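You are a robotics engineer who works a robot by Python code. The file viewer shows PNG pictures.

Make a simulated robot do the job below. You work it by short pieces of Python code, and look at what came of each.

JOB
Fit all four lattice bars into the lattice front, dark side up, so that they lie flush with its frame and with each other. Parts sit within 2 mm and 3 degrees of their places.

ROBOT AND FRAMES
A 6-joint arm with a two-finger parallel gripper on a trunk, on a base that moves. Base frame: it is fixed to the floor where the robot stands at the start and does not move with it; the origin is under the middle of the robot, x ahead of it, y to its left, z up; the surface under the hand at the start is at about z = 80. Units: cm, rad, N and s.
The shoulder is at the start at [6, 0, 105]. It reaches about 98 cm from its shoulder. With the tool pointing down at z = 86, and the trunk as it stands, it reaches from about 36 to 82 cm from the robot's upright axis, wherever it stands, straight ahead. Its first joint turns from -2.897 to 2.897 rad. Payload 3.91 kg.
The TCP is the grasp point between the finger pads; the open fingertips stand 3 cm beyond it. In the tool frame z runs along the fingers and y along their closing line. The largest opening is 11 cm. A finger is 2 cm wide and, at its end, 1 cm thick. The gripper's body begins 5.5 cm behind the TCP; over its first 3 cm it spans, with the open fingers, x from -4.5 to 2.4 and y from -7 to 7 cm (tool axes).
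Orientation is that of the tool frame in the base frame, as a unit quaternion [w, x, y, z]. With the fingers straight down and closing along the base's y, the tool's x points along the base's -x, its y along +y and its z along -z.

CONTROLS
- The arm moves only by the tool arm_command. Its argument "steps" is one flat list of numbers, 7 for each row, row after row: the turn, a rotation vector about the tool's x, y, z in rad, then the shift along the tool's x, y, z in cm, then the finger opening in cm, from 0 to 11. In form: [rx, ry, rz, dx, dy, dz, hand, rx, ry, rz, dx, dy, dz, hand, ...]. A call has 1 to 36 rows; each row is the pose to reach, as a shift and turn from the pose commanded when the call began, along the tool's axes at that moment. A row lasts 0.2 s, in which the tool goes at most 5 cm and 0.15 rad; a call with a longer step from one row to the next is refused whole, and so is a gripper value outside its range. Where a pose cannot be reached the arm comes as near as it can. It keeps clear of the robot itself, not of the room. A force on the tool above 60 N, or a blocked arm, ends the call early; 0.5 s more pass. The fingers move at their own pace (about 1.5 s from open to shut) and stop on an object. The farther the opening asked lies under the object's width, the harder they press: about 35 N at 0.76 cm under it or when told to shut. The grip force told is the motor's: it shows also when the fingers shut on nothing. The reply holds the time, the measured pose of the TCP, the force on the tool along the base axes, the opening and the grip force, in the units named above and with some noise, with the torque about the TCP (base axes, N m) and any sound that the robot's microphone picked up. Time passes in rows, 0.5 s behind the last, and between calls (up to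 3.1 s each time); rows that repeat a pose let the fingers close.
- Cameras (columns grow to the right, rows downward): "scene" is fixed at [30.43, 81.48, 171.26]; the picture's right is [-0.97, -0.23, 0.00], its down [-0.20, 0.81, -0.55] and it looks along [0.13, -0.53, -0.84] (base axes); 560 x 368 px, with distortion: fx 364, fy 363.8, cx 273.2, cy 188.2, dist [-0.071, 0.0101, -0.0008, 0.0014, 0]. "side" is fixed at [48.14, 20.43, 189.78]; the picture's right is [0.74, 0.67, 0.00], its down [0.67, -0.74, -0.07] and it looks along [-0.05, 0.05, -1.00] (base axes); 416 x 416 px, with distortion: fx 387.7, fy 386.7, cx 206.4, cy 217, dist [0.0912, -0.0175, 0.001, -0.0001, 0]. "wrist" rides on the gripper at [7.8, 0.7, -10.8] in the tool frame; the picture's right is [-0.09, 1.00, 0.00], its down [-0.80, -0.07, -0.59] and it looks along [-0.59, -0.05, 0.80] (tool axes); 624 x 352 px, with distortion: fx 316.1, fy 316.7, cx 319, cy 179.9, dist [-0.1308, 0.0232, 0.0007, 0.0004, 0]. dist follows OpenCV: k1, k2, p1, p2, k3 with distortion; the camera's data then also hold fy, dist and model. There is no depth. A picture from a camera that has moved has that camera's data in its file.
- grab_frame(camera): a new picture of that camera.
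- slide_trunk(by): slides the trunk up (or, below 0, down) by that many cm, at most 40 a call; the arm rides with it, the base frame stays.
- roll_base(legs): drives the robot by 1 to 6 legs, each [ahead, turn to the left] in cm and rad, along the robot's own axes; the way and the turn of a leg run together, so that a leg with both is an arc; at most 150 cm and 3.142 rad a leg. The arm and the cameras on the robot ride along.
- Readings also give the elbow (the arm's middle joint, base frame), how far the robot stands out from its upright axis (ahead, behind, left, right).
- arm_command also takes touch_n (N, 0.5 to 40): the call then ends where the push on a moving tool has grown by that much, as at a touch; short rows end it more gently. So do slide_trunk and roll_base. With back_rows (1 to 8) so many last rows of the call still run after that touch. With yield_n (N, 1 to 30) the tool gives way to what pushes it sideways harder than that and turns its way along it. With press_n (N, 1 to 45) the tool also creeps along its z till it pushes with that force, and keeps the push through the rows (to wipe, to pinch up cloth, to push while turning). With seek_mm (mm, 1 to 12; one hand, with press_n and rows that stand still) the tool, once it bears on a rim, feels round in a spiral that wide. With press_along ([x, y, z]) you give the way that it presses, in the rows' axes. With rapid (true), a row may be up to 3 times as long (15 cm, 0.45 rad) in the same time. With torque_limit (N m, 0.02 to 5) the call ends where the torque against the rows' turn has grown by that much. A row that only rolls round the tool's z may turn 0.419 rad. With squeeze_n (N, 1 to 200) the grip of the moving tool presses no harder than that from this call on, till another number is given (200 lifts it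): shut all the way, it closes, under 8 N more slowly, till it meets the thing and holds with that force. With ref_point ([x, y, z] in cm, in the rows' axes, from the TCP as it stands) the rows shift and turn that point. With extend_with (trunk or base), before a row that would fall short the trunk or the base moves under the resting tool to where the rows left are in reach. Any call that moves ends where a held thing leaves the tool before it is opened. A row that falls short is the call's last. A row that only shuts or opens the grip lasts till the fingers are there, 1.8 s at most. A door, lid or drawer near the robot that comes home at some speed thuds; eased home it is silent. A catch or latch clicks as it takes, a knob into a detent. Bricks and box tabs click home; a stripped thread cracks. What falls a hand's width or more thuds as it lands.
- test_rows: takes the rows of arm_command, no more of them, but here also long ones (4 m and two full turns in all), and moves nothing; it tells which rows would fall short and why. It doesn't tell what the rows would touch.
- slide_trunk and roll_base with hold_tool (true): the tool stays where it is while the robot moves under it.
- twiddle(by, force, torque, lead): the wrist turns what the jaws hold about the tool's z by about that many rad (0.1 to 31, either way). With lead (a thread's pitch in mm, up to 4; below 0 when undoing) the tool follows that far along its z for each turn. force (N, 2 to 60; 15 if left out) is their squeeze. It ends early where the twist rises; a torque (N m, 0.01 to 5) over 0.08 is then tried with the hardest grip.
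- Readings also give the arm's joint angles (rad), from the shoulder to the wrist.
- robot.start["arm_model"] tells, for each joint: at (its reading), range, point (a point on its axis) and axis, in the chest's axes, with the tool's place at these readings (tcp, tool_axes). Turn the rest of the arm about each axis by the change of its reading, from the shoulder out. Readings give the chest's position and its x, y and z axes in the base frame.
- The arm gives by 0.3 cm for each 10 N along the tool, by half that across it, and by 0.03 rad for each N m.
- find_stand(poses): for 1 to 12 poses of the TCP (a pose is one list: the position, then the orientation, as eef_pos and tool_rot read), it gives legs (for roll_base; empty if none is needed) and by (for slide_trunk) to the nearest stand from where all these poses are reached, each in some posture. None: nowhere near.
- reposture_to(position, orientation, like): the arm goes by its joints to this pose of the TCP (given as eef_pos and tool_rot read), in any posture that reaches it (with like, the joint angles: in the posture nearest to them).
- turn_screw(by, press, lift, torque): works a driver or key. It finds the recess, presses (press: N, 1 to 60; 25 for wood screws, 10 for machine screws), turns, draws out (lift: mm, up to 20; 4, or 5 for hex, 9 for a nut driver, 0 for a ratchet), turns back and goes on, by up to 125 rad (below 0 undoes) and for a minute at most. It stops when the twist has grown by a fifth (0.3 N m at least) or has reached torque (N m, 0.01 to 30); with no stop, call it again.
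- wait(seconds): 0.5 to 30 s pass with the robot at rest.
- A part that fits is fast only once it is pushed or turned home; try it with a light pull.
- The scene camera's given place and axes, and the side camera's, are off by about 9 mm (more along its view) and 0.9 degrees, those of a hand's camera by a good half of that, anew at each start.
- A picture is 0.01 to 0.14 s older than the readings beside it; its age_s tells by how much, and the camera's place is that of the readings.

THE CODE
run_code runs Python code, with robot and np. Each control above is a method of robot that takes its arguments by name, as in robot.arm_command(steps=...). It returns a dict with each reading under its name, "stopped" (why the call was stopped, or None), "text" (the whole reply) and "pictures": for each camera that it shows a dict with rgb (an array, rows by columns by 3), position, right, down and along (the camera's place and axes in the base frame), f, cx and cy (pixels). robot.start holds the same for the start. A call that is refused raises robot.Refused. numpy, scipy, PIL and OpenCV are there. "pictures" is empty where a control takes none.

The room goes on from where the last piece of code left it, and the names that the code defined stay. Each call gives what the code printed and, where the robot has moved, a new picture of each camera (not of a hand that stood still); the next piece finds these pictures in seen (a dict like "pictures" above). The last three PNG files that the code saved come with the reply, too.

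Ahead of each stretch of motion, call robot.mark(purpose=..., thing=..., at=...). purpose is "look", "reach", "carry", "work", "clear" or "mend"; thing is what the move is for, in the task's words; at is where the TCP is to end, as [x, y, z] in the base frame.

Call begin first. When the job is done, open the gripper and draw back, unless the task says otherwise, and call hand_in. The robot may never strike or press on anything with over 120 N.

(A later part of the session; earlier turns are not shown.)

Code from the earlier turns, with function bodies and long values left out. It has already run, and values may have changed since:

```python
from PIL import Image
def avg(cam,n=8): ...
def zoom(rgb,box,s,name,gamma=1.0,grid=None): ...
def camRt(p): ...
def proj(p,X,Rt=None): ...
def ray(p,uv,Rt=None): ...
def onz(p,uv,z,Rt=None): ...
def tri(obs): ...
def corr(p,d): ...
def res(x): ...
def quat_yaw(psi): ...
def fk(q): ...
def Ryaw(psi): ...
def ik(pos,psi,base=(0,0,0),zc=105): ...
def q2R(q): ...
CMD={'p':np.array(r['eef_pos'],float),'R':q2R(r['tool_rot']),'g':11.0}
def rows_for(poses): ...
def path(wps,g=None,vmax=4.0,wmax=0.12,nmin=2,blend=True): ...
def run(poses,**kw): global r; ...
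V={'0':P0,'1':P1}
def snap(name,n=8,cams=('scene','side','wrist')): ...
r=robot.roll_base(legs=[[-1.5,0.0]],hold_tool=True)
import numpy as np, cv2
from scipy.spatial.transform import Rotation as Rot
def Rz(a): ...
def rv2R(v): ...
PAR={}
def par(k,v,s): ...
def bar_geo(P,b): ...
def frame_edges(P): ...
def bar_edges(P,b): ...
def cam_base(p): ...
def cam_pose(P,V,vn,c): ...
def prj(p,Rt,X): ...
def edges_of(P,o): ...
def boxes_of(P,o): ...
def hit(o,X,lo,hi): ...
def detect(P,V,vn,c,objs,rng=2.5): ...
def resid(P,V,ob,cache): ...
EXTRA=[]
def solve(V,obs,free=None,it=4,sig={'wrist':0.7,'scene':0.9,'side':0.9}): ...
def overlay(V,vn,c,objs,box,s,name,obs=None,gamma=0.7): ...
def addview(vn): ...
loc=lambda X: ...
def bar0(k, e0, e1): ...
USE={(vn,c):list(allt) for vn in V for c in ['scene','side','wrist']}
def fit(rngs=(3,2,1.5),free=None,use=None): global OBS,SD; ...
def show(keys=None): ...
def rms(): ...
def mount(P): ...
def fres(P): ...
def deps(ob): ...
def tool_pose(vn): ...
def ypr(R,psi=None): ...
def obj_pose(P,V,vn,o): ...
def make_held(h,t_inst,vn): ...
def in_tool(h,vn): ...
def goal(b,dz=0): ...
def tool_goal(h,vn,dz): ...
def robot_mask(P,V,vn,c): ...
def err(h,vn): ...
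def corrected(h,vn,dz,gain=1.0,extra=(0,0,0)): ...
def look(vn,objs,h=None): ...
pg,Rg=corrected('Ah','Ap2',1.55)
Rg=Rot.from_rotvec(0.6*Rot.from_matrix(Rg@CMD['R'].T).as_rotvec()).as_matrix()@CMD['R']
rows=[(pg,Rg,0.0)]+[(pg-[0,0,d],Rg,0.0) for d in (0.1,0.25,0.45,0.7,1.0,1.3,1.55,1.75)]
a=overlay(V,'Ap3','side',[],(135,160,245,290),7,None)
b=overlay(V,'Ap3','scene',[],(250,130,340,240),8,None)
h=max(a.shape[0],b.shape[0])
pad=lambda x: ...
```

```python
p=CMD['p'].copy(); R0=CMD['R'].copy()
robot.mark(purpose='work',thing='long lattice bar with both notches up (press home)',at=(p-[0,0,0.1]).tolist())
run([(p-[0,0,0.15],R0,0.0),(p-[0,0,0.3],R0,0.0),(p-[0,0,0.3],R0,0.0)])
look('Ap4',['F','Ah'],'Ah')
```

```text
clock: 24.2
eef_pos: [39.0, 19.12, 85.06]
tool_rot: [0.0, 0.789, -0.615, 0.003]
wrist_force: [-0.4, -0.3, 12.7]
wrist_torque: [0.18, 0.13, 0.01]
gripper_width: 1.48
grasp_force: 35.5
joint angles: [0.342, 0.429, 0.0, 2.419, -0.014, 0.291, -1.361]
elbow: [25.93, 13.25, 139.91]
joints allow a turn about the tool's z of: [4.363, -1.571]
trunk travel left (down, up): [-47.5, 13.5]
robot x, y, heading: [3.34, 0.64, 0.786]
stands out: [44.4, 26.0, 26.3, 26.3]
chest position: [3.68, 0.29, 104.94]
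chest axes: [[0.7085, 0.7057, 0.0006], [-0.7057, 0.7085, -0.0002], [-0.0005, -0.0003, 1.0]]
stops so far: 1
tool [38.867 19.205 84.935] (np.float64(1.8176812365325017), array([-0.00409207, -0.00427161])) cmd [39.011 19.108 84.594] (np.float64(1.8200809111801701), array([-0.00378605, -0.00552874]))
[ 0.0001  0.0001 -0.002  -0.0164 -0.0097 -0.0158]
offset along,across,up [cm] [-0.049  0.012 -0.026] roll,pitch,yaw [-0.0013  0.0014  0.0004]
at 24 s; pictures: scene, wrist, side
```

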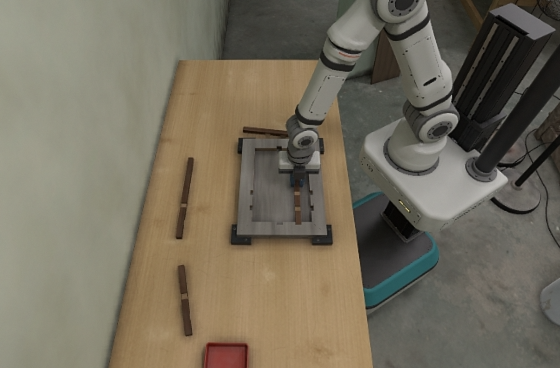

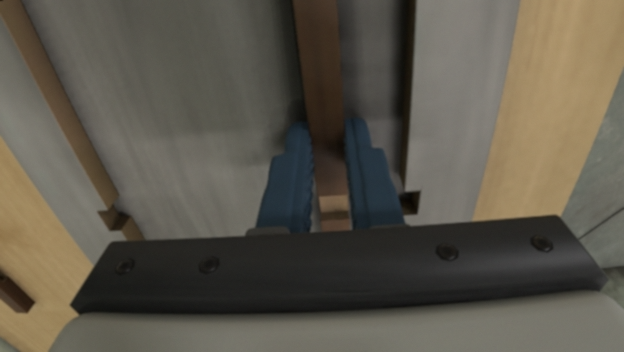

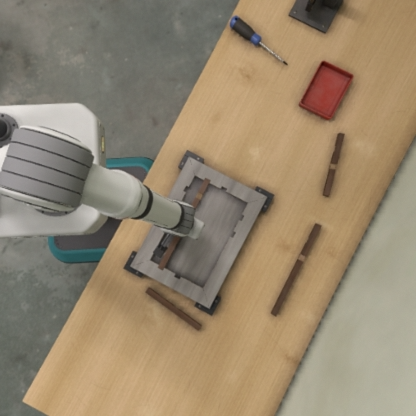

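```python
def release_and_go(relief,tgt,psi,g,thing_from,thing_to,open_to=3.0,lift=5.0):
    p=CMD['p']+[0,0,relief]; R0=CMD['R'].copy()
    robot.mark(purpose='clear',thing=thing_from,at=(p+[0,0,lift]).tolist())
    run([(p,R0,0.0),(p,R0,open_to),(p+[0,0,0.6],R0,open_to),(p+[0,0,2.2],R0,open_to),(p+[0,0,lift],R0,open_to)])
    if tgt is None or r['stopped']: return
    robot.mark(purpose='reach',thing=thing_to,at=list(map(float,tgt)))
    run(path([(np.array(tgt),Ryaw(psi))],g=g,vmax=4.0,wmax=0.12))
x,y,a=PAR['Ct']; gx=3.3
tgt=np.array([x+gx*np.cos(a),y+gx*np.sin(a),93.0]); print(tgt,a+np.pi)
release_and_go(0.3,tgt,a+np.pi,4.0,'long lattice bar with both notches up','short lattice bar with one notch up')
par('Ap',[PAR['FG'][4],0,0,np.pi/2,0],[0.3,0.3,0.3,0.02,0.02])
snap('Cpre'); addview('Cpre')
USE[('Cpre','wrist')]=['Ct']; USE[('Cpre','side')]=['F','Ap','Bt','Ct','Dt']; USE[('Cpre','scene')]=['F','Ap','Bt','Ct','Dt']
_=overlay(V,'Cpre','wrist',['F','Ct'],(0,0,624,250),2.5,'a.png')
```

```text
[60.53624062 56.75715569 93.        ] 2.0528587634565882
clock: 26.1
eef_pos: [39.06, 19.03, 90.01]
tool_rot: [0.0, 0.789, -0.615, 0.003]
wrist_force: [0.2, 0.5, 0.0]
wrist_torque: [-0.01, -0.02, -0.02]
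gripper_width: 2.99
grasp_force: 0.0
joint angles: [0.347, 0.288, 0.0, 2.409, -0.009, 0.443, -1.374]
elbow: [21.68, 10.92, 142.35]
joints allow a turn about the tool's z of: [4.363, -1.571]
trunk travel left (down, up): [-47.5, 13.5]
robot x, y, heading: [3.35, 0.64, 0.786]
stands out: [44.4, 26.0, 26.3, 26.3]
chest position: [3.63, 0.37, 104.92]
chest axes: [[0.7085, 0.7057, -0.0004], [-0.7057, 0.7085, 0.0001], [0.0004, 0.0002, 1.0]]
stops so far: 1
clock: 29.2
eef_pos: [60.59, 56.63, 92.89]
tool_rot: [0.001, 0.856, -0.517, 0.0]
wrist_force: [-0.2, 0.7, -0.1]
wrist_torque: [0.0, 0.0, 0.01]
gripper_width: 3.99
grasp_force: 0.1
joint angles: [0.005, 1.11, 0.0, 0.723, 0.0, 1.311, -1.276]
elbow: [34.65, 30.94, 119.5]
joints allow a turn about the tool's z of: [4.189, -1.745]
trunk travel left (down, up): [-47.5, 13.5]
robot x, y, heading: [3.34, 0.64, 0.786]
stands out: [86.3, 26.0, 26.3, 26.3]
chest position: [3.61, 0.37, 104.92]
chest axes: [[0.7085, 0.7057, -0.0002], [-0.7057, 0.7085, -0.0001], [0.0001, 0.0002, 1.0]]
stops so far: 1
at 29 s; pictures: scene, wrist, side, a.png
```

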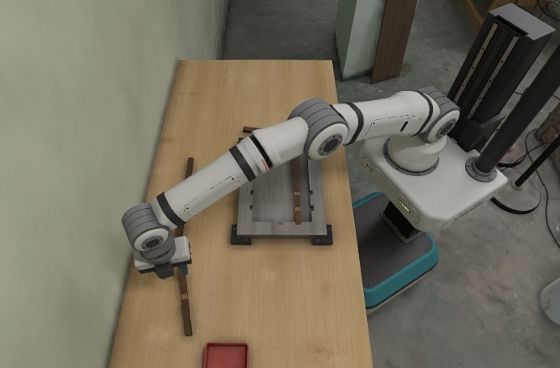

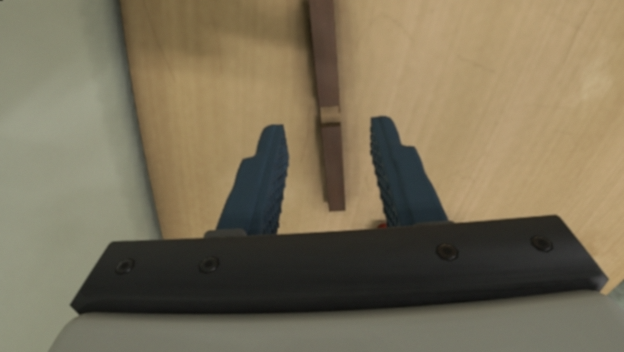

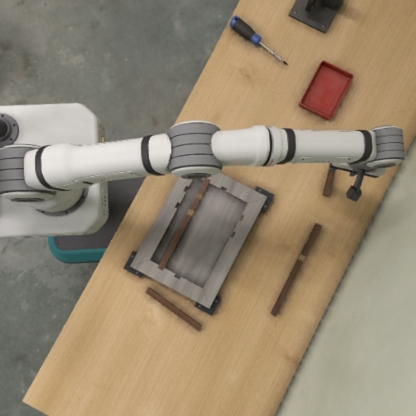

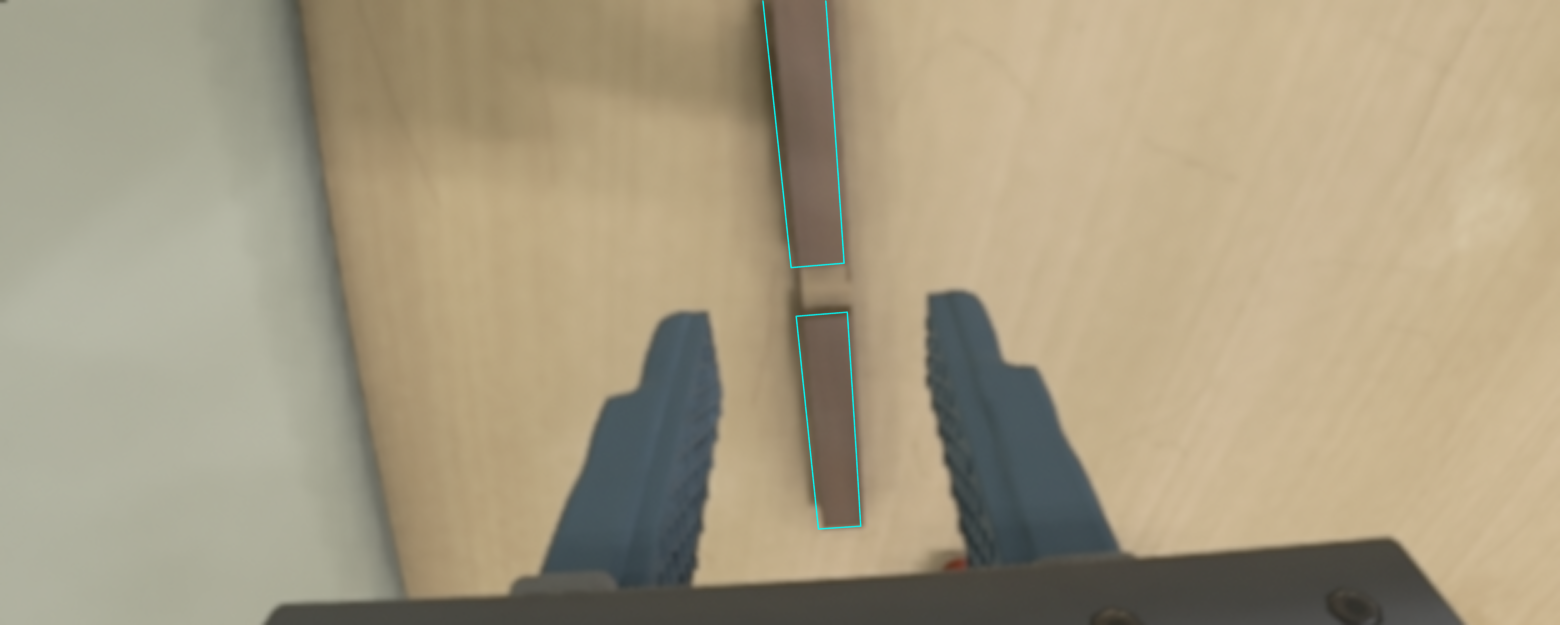

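```python
for k in [k for k in USE if k[0] in('Ap4',)]: del USE[k]
fit((2,1.5)); show(['cam_wrist','F','FG','BG','Ct','Ap'])
def grasp(b,inst,gx,flip,thing,objs,g=3.4):
    x,y,a=PAR[inst]; psi=a+(np.pi if flip else 0)
    tgt=np.array([x+gx*np.cos(a),y+gx*np.sin(a),83.33])
    robot.mark(purpose='reach',thing=thing,at=tgt.tolist())
    run(path([(tgt+[0,0,2.2],Ryaw(psi))],g=g,vmax=2.5))
    vn=b+'g'; snap(vn,6); addview(vn)
    for c in ['scene','side','wrist']: USE[(vn,c)]=objs+[inst]
    u={k:v for k,v in USE.items() if k[0]==vn}
    fit((4,2),free=['n_'+vn],use=u)
    ob=[o for o in OBS if o[1]=='wrist' and o[2]==inst]
    e=np.median(np.abs(resid(PAR,V,ob[0],{}))) if ob else 9; n=len(ob[0][3]) if ob else 0
    print('check',n,e,np.round(PAR['n_'+vn],3))
    _=overlay(V,vn,'wrist',['F',inst],(0,0,624,250),2.5,'a.png',OBS)
    if n<60 or e>0.8 or np.abs(PAR['n_'+vn][3:]).max()>0.3: print('NOT WHERE EXPECTED'); return False
    run(path([(tgt,Ryaw(psi))],g=g,vmax=1.2),touch_n=6)
    if r['stopped']: return False
    run([(CMD['p'],CMD['R'],0.0)]*2)
    vn=b+'c'; snap(vn); addview(vn)
    for c in ['scene','side','wrist']: USE[(vn,c)]=list(objs)
    make_held(b+'h',inst,vn)
    _=overlay(V,vn,'wrist',['F',b+'h'],(0,0,624,250),2.5,'b.png')
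    return True
ok=grasp('C','Ct',3.3,True,'short lattice bar with one notch up',['F']); print(ok)
```

```text
cam_wrist [-0.0048  0.0102  0.0007 -0.2398  0.2364  0.2044] +- [0.0008 0.0011 0.0011 0.0213 0.0255 0.0566]
F [43.349 20.343 83.083  0.245] +- [0.032 0.034 0.047 0.001]
FG [16.543 26.483 24.576 34.56  -4.571  0.603  8.769  3.571  1.628  0.828
  1.382] +- [0.02  0.036 0.031 0.043 0.015 0.011 0.017 0.017 0.009 0.005 0.009]
BG [28.151 18.131  1.599  1.382  1.625] +- [0.063 0.058 0.007 0.011 0.014]
Ct [58.936 59.686 -1.088] +- [0.048 0.047 0.003]
Ap [-4.582e+00 -9.000e-03 -3.100e-02  1.571e+00  4.000e-03] +- [0.059 0.086 0.2   0.007 0.018]
clock: 30.5
eef_pos: [60.2, 56.91, 85.42]
tool_rot: [0.001, 0.856, -0.517, -0.001]
wrist_force: [0.2, 0.0, 0.3]
wrist_torque: [0.03, 0.0, 0.02]
gripper_width: 3.39
grasp_force: 0.0
joint angles: [0.0, 1.183, 0.0, 0.777, 0.0, 1.185, -1.272]
elbow: [35.15, 31.77, 116.66]
joints allow a turn about the tool's z of: [4.189, -1.745]
trunk travel left (down, up): [-47.5, 13.5]
robot x, y, heading: [3.34, 0.64, 0.786]
stands out: [86.2, 26.0, 26.3, 26.3]
chest position: [3.61, 0.36, 104.93]
chest axes: [[0.7085, 0.7057, -0.0002], [-0.7057, 0.7085, 0.0], [0.0002, 0.0002, 1.0]]
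stops so far: 1
check 128 0.37210782488791483 [ 0.001 -0.001  0.001  0.069  0.116  0.073]
clock: 32.1
eef_pos: [60.37, 56.93, 83.39]
tool_rot: [0.001, 0.856, -0.517, -0.001]
wrist_force: [-0.4, -0.5, -0.1]
wrist_torque: [0.01, -0.06, 0.02]
gripper_width: 3.39
grasp_force: 0.1
joint angles: [0.0, 1.218, 0.0, 0.764, 0.0, 1.161, -1.271]
elbow: [35.34, 32.07, 115.12]
joints allow a turn about the tool's z of: [4.189, -1.745]
trunk travel left (down, up): [-47.5, 13.5]
robot x, y, heading: [3.35, 0.64, 0.786]
stands out: [86.3, 26.0, 26.3, 26.3]
chest position: [3.61, 0.36, 104.92]
chest axes: [[0.7085, 0.7057, -0.0002], [-0.7057, 0.7085, 0.0], [0.0001, 0.0001, 1.0]]
stops so far: 1
clock: 33.0
eef_pos: [60.29, 57.02, 83.32]
tool_rot: [-0.001, 0.856, -0.517, -0.003]
wrist_force: [0.0, 0.7, 0.4]
mean force: [0.07, -0.24, 0.4]
wrist_torque: [-0.06, 0.0, 0.0]
gripper_width: 1.49
grasp_force: 35.1
joint angles: [0.003, 1.213, 0.0, 0.778, 0.009, 1.15, -1.278]
elbow: [35.57, 31.84, 115.57]
joints allow a turn about the tool's z of: [4.189, -1.745]
trunk travel left (down, up): [-47.5, 13.5]
robot x, y, heading: [3.35, 0.64, 0.786]
stands out: [86.2, 26.0, 26.3, 26.3]
chest position: [3.61, 0.36, 104.92]
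chest axes: [[0.7085, 0.7057, -0.0002], [-0.7057, 0.7085, 0.0], [0.0001, 0.0002, 1.0]]
stops so far: 1
True
at 33 s; pictures: scene, wrist, side, a.png, b.png
```

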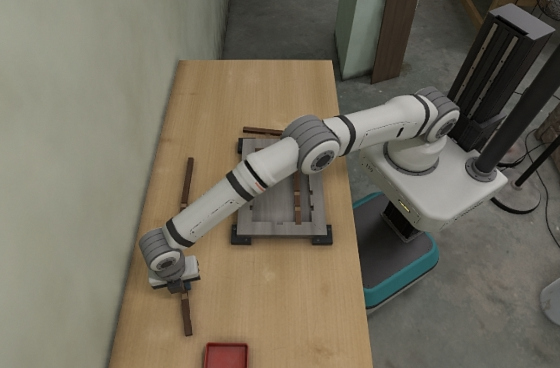

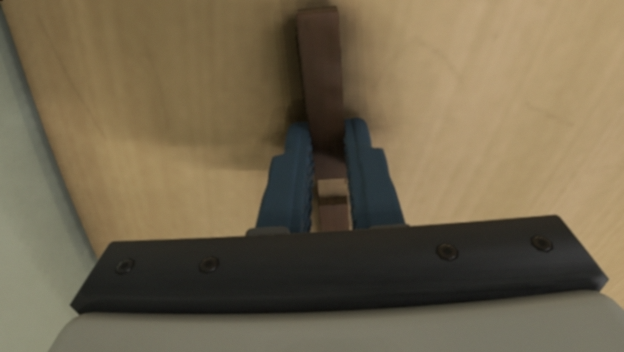

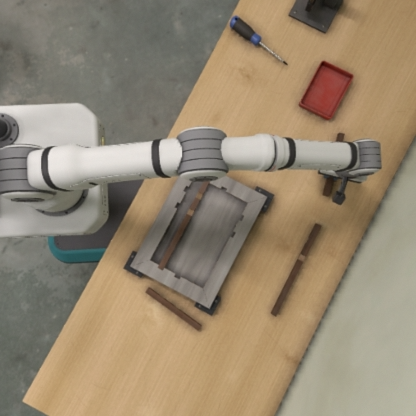

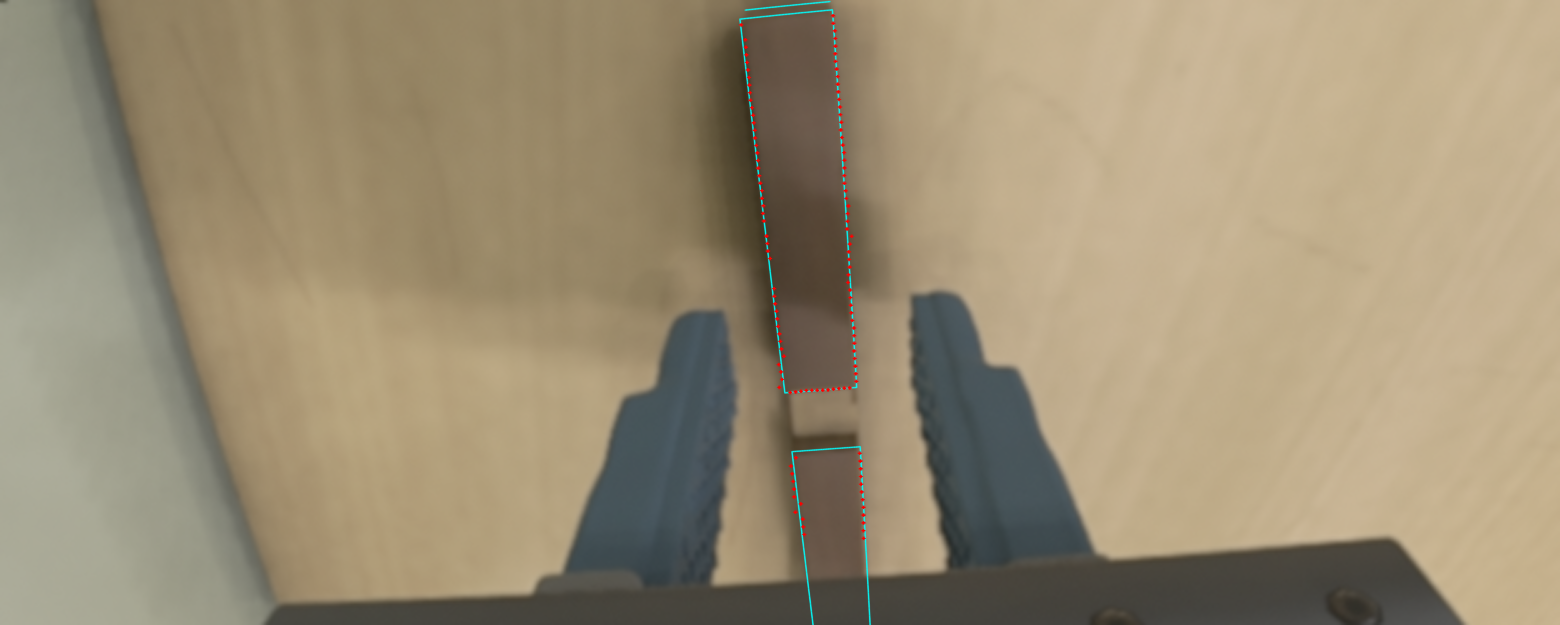

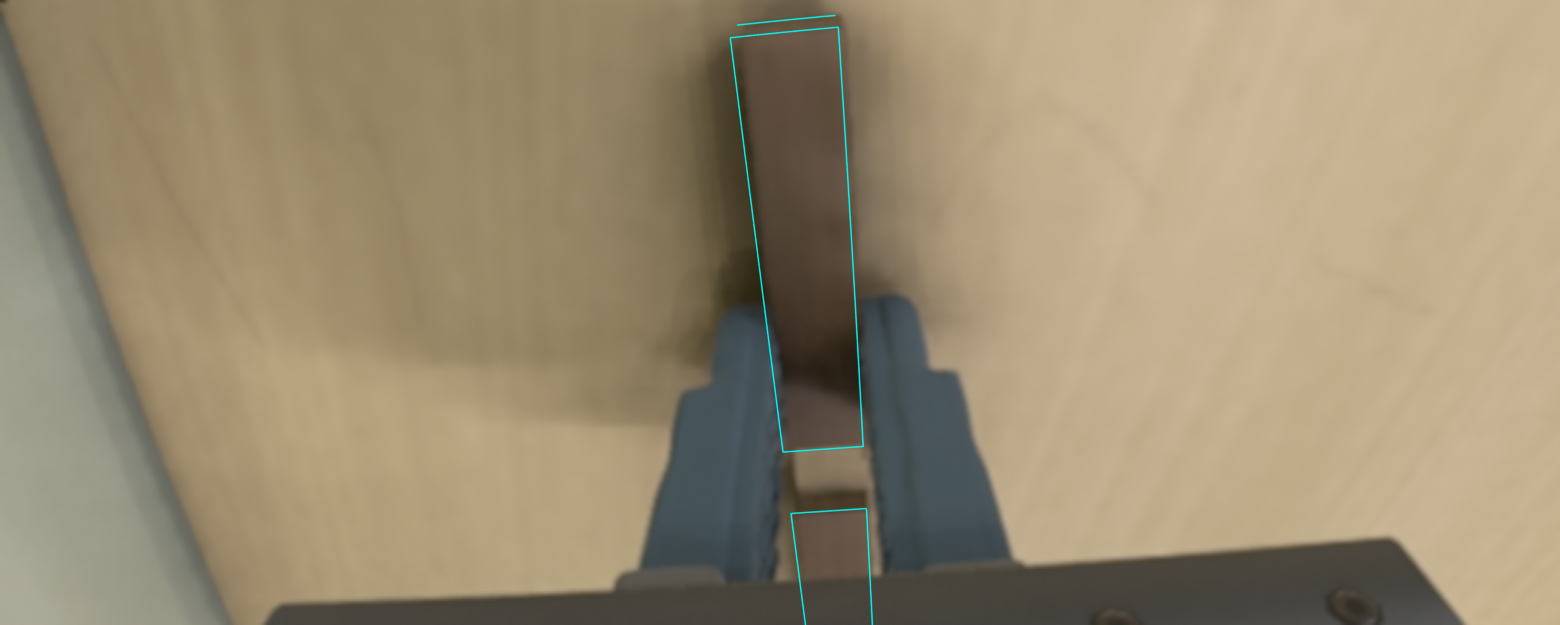

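```python
def carry(b,thing,objs,dz=2.0):
    h=b+'h'; vn=b+'c'
    USE[(vn,'wrist')]=objs+[h]
    fit((5,3,1.5),free=[h],use={(vn,'wrist'):[h]}); print(np.round(PAR[h],3))
    USE[(vn,'wrist')]=list(objs)
    Rh,th=in_tool(h,vn); print(np.round(Rh,4),th)
    pg,Rg=tool_goal(h,vn,dz); print(pg,ypr(Rg))
    p0=CMD['p'].copy(); R0=CMD['R'].copy(); rv=Rot.from_matrix(Rg@R0.T).as_rotvec(); Rm=lambda s:rv2R(rv*s)@R0
    robot.mark(purpose='carry',thing=thing,at=pg.tolist())
    run(path([(p0+[0,0,5.0],R0),(np.r_[p0[:2]*0.8+pg[:2]*0.2,90.5],Rm(0.2)),(np.r_[pg[:2],89.8],Rg),(pg,Rg)],vmax=3.0,wmax=0.12))
carry('C','short lattice bar with one notch up',['F'])
USE[('Cc','wrist')]=[]; del USE[('Cc','wrist')]
look('Cp',['F','Ap','Ch'],'Ch')
fit((1.5,)); err('Ch','Cp'); show(['cam_wrist','F','FG','BG','Ch','Ap'])
_=overlay(V,'Cp','wrist',['F','Ap','Ch'],(0,0,624,250),2.5,'a.png',OBS)
a=overlay(V,'Cp','side',['F','Ap','Ch'],(155,160,265,260),7,None,OBS); b=overlay(V,'Cp','scene',['F','Ap','Ch'],(235,160,335,240),8,None,OBS)
def hs(a,b,name):
    h=max(a.shape[0],b.shape[0]); pad=lambda x:np.pad(x,((0,h-x.shape[0]),(0,0),(0,0))); Image.fromarray(np.hstack([pad(a),pad(b)])).save(name)
hs(a,b,'b.png')
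```

```text
[-0.     0.    -0.008  0.023 -0.058 -0.007]
[[ 9.999e-01  1.120e-02 -6.800e-03]
 [ 1.120e-02 -9.999e-01  3.000e-04]
 [-6.800e-03 -4.000e-04 -1.000e+00]] [-3.11506302 -0.05560636  1.96785987]
[44.26229376 29.59025485 87.02917601] (np.float64(-2.885427223737436), array([-0.00204581,  0.00649393]))
clock: 36.8
eef_pos: [44.24, 29.76, 87.1]
tool_rot: [-0.001, 0.992, 0.127, -0.002]
wrist_force: [0.6, -0.1, -0.2]
wrist_torque: [-0.01, 0.01, -0.01]
gripper_width: 1.49
grasp_force: 34.9
joint angles: [0.18, 0.511, 0.0, 2.121, 0.007, 0.513, -2.8]
elbow: [26.79, 17.39, 137.92]
joints allow a turn about the tool's z of: [5.76, -0.175]
trunk travel left (down, up): [-47.5, 13.5]
robot x, y, heading: [3.34, 0.64, 0.786]
stands out: [58.5, 26.0, 26.3, 26.3]
chest position: [3.61, 0.36, 104.92]
chest axes: [[0.7085, 0.7057, -0.0002], [-0.7057, 0.7085, 0.0], [0.0002, 0.0002, 1.0]]
stops so far: 1
tool [44.025 29.643 87.023] (np.float64(-2.8869757266934535), array([0.00235016, 0.00418096])) cmd [44.262 29.59  87.029] (np.float64(-2.8854272237374357), array([-0.00204581,  0.00649393]))
[-0.0001  0.0007 -0.0028  0.0251 -0.0942 -0.0057]
offset along,across,up [cm] [-0.209  0.085  1.985] roll,pitch,yaw [ 0.0037 -0.0028  0.0035]
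offset along,across,up [cm] [-0.205  0.091  1.992] roll,pitch,yaw [ 0.0035 -0.0032  0.0028]
cam_wrist [-0.0051  0.0108  0.0007 -0.231   0.2414  0.2521] +- [0.0007 0.001  0.0011 0.0198 0.0249 0.0501]
F [43.354 20.362 83.071  0.245] +- [0.028 0.03  0.045 0.001]
FG [16.531 26.471 24.553 34.533 -4.567  0.597  8.762  3.567  1.632  0.825
  1.38 ] +- [0.019 0.034 0.028 0.04  0.014 0.01  0.017 0.015 0.008 0.005 0.009]
BG [28.115 18.116  1.587  1.38   1.63 ] +- [0.06  0.045 0.006 0.011 0.013]
Ch [-0.     0.    -0.003  0.035 -0.09   0.003] +- [0.003 0.003 0.003 0.027 0.016 0.037]
Ap [-4.590e+00  0.000e+00  2.100e-02  1.569e+00  1.000e-03] +- [0.043 0.08  0.097 0.006 0.01 ]
at 37 s; pictures: scene, wrist, side, a.png, b.png
```

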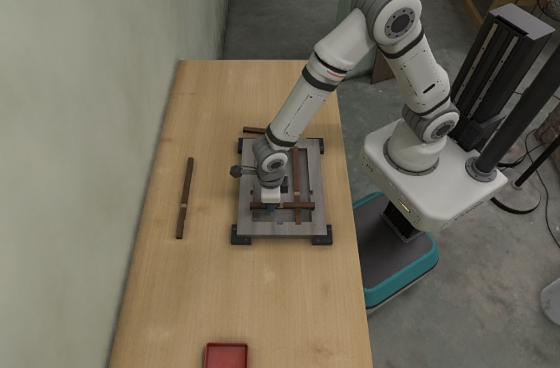

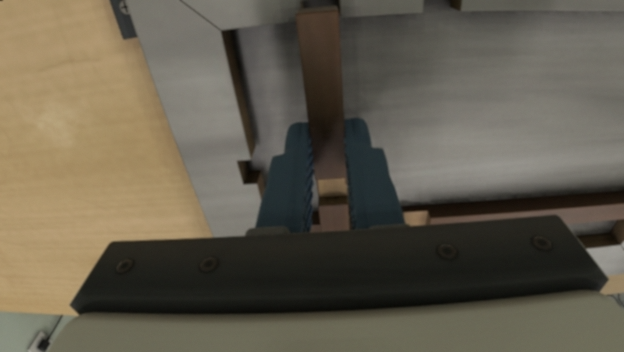

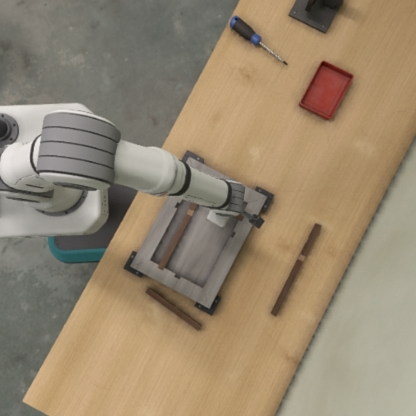

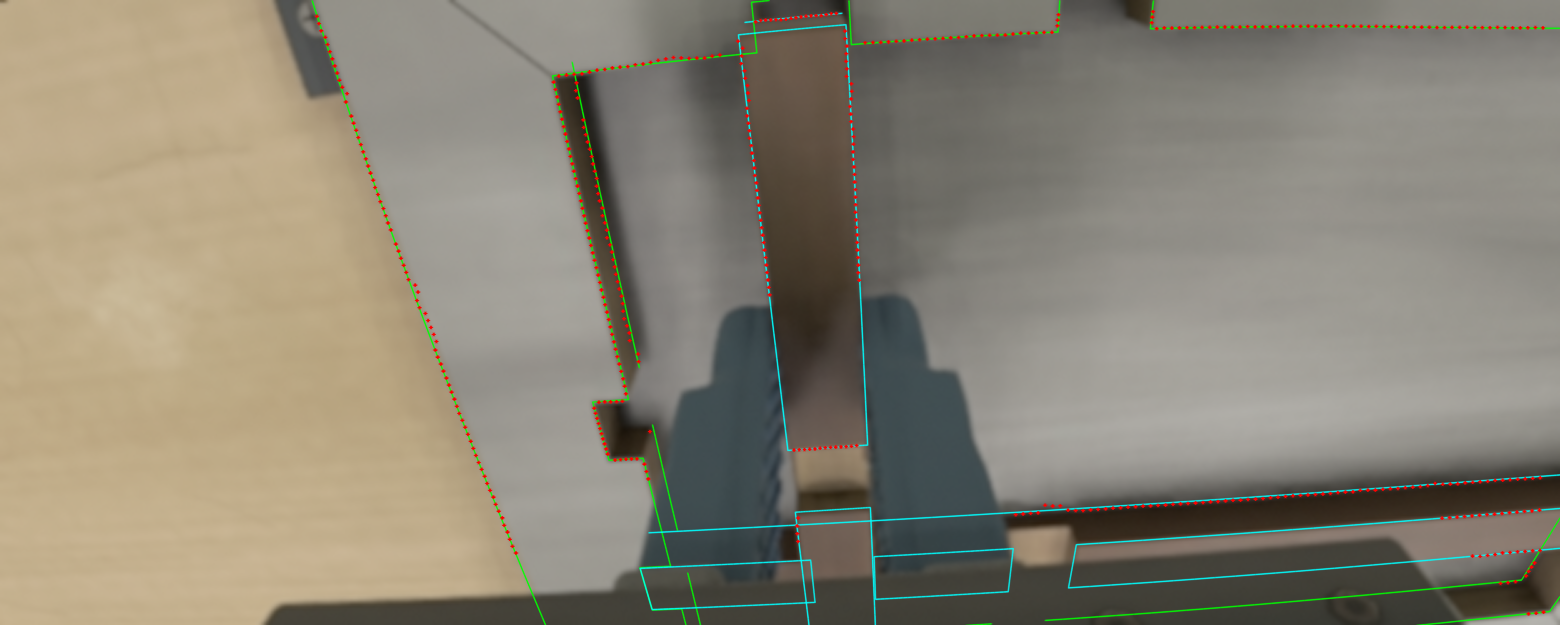

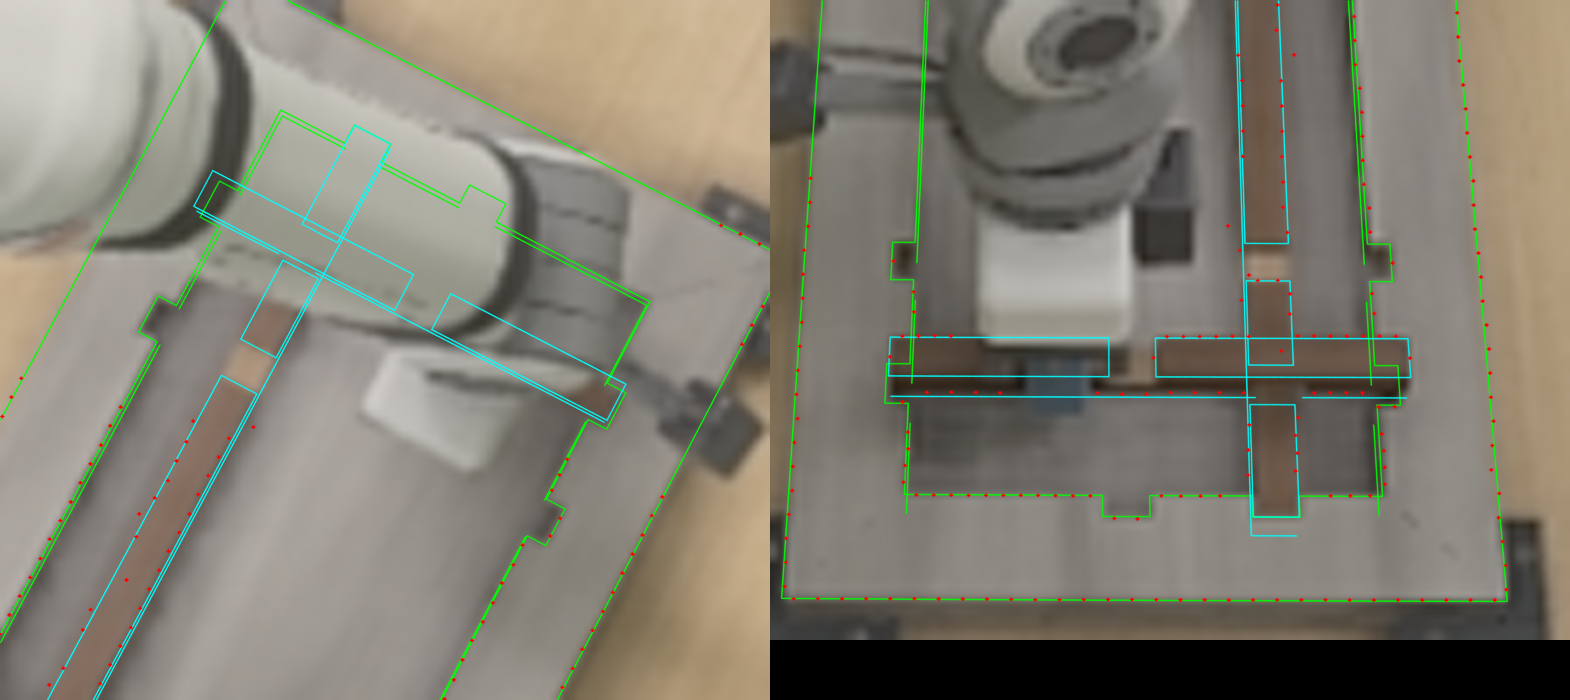

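```python
pg,Rg=corrected('Ch','Cp',1.6); print(pg,ypr(Rg))
robot.mark(purpose='carry',thing='short lattice bar with one notch up',at=pg.tolist())
run(path([(pg,Rg)],vmax=1.0))
look('Cp2',['F','Ap','Ch'],'Ch')
fit((1.5,)); err('Ch','Cp2'); show(['Ch','Ap'])
_=overlay(V,'Cp2','wrist',['F','Ap','Ch'],(200,0,480,240),5,'a.png',OBS)
```

```text
[44.49027208 29.55142139 86.6274594 ] (np.float64(-2.8882700129537646), array([-0.0061595 ,  0.00874768]))
clock: 37.9
eef_pos: [44.45, 29.55, 86.56]
tool_rot: [0.0, 0.992, 0.127, -0.006]
wrist_force: [0.1, -0.2, -0.2]
wrist_torque: [0.04, -0.03, 0.0]
gripper_width: 1.49
grasp_force: 34.9
joint angles: [0.187, 0.527, 0.0, 2.11, 0.014, 0.515, -2.812]
elbow: [27.23, 17.65, 137.87]
joints allow a turn about the tool's z of: [5.76, -0.175]
trunk travel left (down, up): [-47.5, 13.5]
robot x, y, heading: [3.35, 0.64, 0.786]
stands out: [58.7, 26.0, 26.3, 26.3]
chest position: [3.6, 0.36, 104.92]
chest axes: [[0.7085, 0.7057, -0.0001], [-0.7057, 0.7085, 0.0], [0.0001, 0.0001, 1.0]]
stops so far: 1
tool [44.322 29.567 86.6  ] (np.float64(-2.8869724316306917), array([0.00037487, 0.01307853])) cmd [44.49  29.551 86.627] (np.float64(-2.888270012953764), array([-0.0061595 ,  0.00874768]))
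[-0.      0.0005 -0.0024  0.0403 -0.0933  0.0093]
offset along,across,up [cm] [ 0.021 -0.066  1.578] roll,pitch,yaw [0.0044 0.0057 0.0035]
offset along,across,up [cm] [ 0.023 -0.064  1.578] roll,pitch,yaw [0.0046 0.006  0.003 ]
Ch [-0.     0.001 -0.003  0.042 -0.091  0.006] +- [0.003 0.003 0.002 0.025 0.011 0.034]
Ap [-4.591e+00  1.500e-02  4.600e-02  1.568e+00 -3.000e-03] +- [0.036 0.075 0.076 0.005 0.008]
at 38 s; pictures: scene, wrist, side, a.png
```

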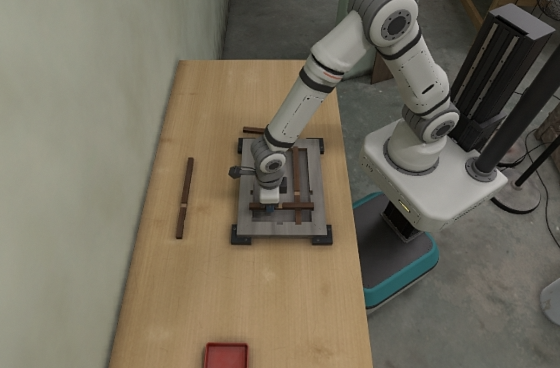

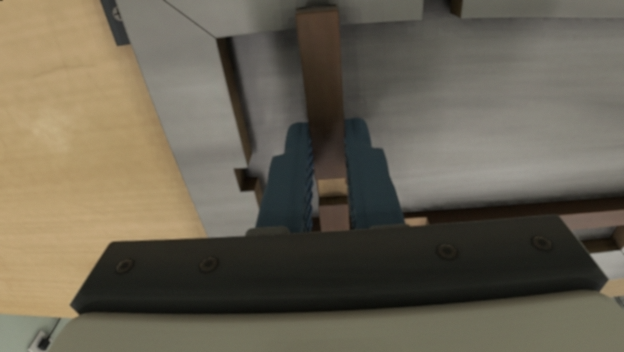

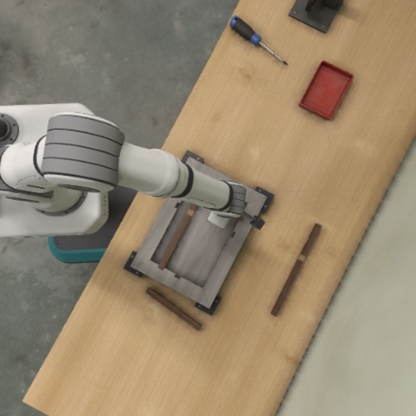

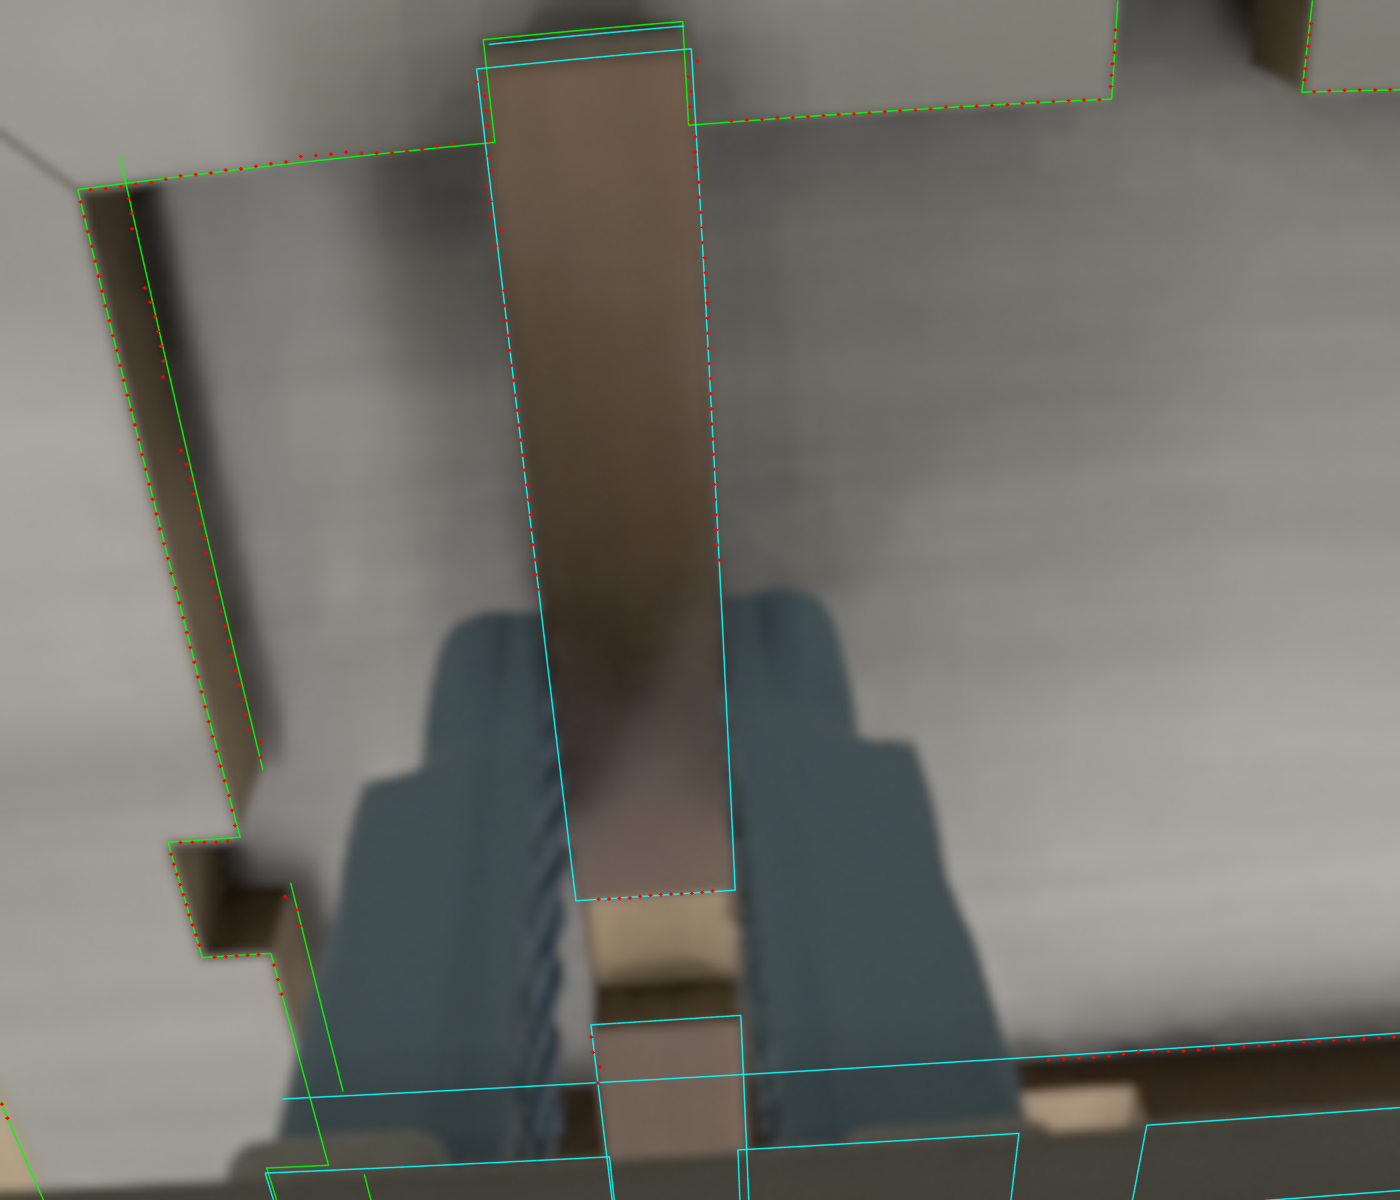

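```python
def insert(h,vn,thing,gain=0.75,touch=10):
    d,rv=err(h,vn)
    pg,Rg=corrected(h,vn,d[2]); pg=CMD['p']+gain*(pg-CMD['p'])
    Rg=rv2R(gain*Rot.from_matrix(Rg@CMD['R'].T).as_rotvec())@CMD['R']
    robot.mark(purpose='carry',thing=thing,at=(pg-[0,0,d[2]]).tolist())
    D_=d[2]+0.25
    rows=[(pg-[0,0,f*D_],Rg,0.0) for f in (0.02,0.08,0.17,0.28,0.42,0.58,0.75,0.9,1.0)]
    run(rows,touch_n=touch)
insert('Ch','Cp2','short lattice bar with one notch up')
look('Cp3',['F','Ap','Ch'],'Ch')
```

```text
offset along,across,up [cm] [ 0.023 -0.064  1.578] roll,pitch,yaw [0.0046 0.006  0.003 ]
clock: 39.9
eef_pos: [44.47, 29.68, 84.94]
tool_rot: [0.003, 0.992, 0.127, -0.002]
wrist_force: [2.0, -0.6, 6.5]
wrist_torque: [-0.05, 0.17, -0.02]
gripper_width: 1.49
grasp_force: 35.3
joint angles: [0.18, 0.562, 0.0, 2.114, -0.007, 0.475, -2.786]
elbow: [27.88, 18.71, 136.79]
joints allow a turn about the tool's z of: [5.76, -0.175]
trunk travel left (down, up): [-47.5, 13.5]
robot x, y, heading: [3.34, 0.64, 0.786]
stands out: [58.7, 26.0, 26.3, 26.3]
chest position: [3.58, 0.33, 104.94]
chest axes: [[0.7085, 0.7057, 0.0002], [-0.7057, 0.7085, 0.0], [-0.0001, -0.0002, 1.0]]
stops so far: 1
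tool [44.285 29.637 85.004] (np.float64(-2.8884541336167113), array([-0.00635114,  0.00416519])) cmd [44.454 29.591 84.814] (np.float64(-2.89057819340134), array([-0.00837761,  0.00355234]))
[ 0.     -0.0002 -0.002   0.0449 -0.0832  0.0101]
offset along,across,up [cm] [ 0.005  0.015 -0.049] roll,pitch,yaw [-0.004  -0.0022  0.0022]
at 40 s; pictures: scene, wrist, side
```

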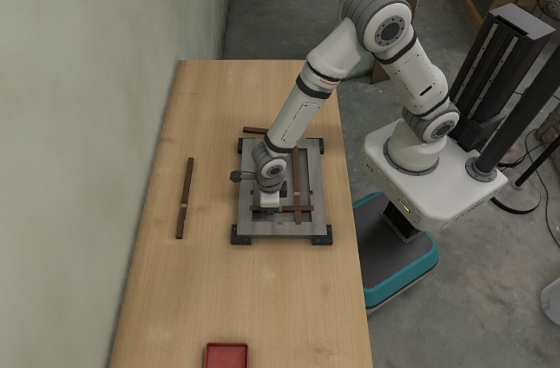

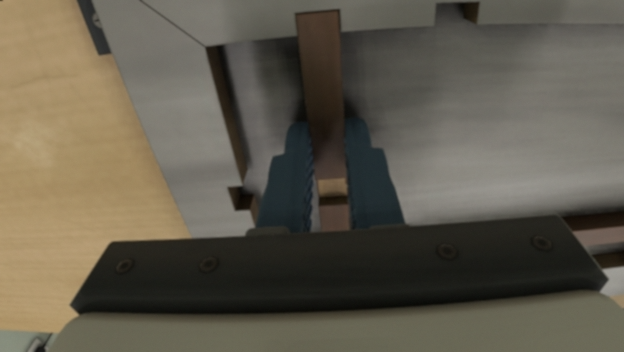

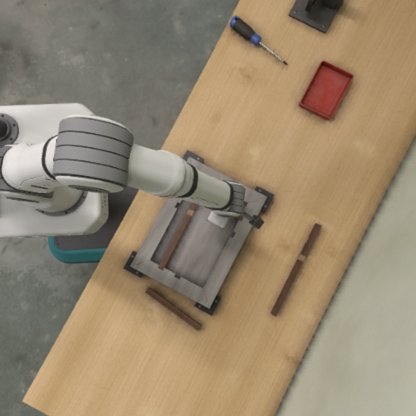

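```python
zoom(V['Cp3']['scene']['rgb'],(235,170,335,240),10,'b.png',0.7)
x,y,a=PAR['Bt']; tgt=np.array([x,y,93.0]); print(tgt,a)
release_and_go(0.2,tgt,a,4.0,'short lattice bar with one notch up','second long lattice bar')
par('Cp',[0,PAR['FG'][6],0,0,0],[0.3,0.3,0.3,0.02,0.02])
snap('Bpre'); addview('Bpre')
USE[('Bpre','wrist')]=['F','Bt']; USE[('Bpre','side')]=['F','Ap','Cp','Bt','Dt']; USE[('Bpre','scene')]=['F','Ap','Cp','Bt','Dt']
_=overlay(V,'Bpre','wrist',['F','Bt'],(0,0,624,250),2.5,'a.png')
```

```text
[70.38530236 30.45254847 93.        ] 1.818998378282381
clock: 41.8
eef_pos: [44.29, 29.58, 90.15]
tool_rot: [0.003, 0.992, 0.127, -0.002]
wrist_force: [0.0, 0.9, 0.1]
wrist_torque: [-0.03, 0.03, -0.03]
gripper_width: 2.98
grasp_force: 0.1
joint angles: [0.182, 0.45, 0.0, 2.107, -0.005, 0.592, -2.789]
elbow: [24.73, 16.36, 139.21]
joints allow a turn about the tool's z of: [5.76, -0.175]
trunk travel left (down, up): [-47.5, 13.5]
robot x, y, heading: [3.35, 0.64, 0.786]
stands out: [58.6, 26.0, 26.3, 26.3]
chest position: [3.63, 0.36, 104.92]
chest axes: [[0.7085, 0.7057, -0.0004], [-0.7057, 0.7085, 0.0001], [0.0004, 0.0002, 1.0]]
stops so far: 1
clock: 45.5
eef_pos: [70.57, 30.57, 92.84]
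tool_rot: [-0.001, 0.789, -0.615, -0.001]
wrist_force: [0.2, -0.5, -0.4]
wrist_torque: [0.02, 0.0, 0.02]
gripper_width: 3.98
grasp_force: 0.1
joint angles: [0.391, 0.881, 0.0, 1.178, 0.003, 1.082, -1.428]
elbow: [38.67, 17.24, 127.27]
joints allow a turn about the tool's z of: [4.363, -1.571]
trunk travel left (down, up): [-47.5, 13.5]
robot x, y, heading: [3.34, 0.64, 0.786]
stands out: [74.7, 26.0, 26.3, 34.8]
chest position: [3.62, 0.36, 104.92]
chest axes: [[0.7085, 0.7057, -0.0003], [-0.7057, 0.7085, 0.0], [0.0002, 0.0002, 1.0]]
stops so far: 1
at 46 s; pictures: scene, wrist, side, b.png, a.png
```

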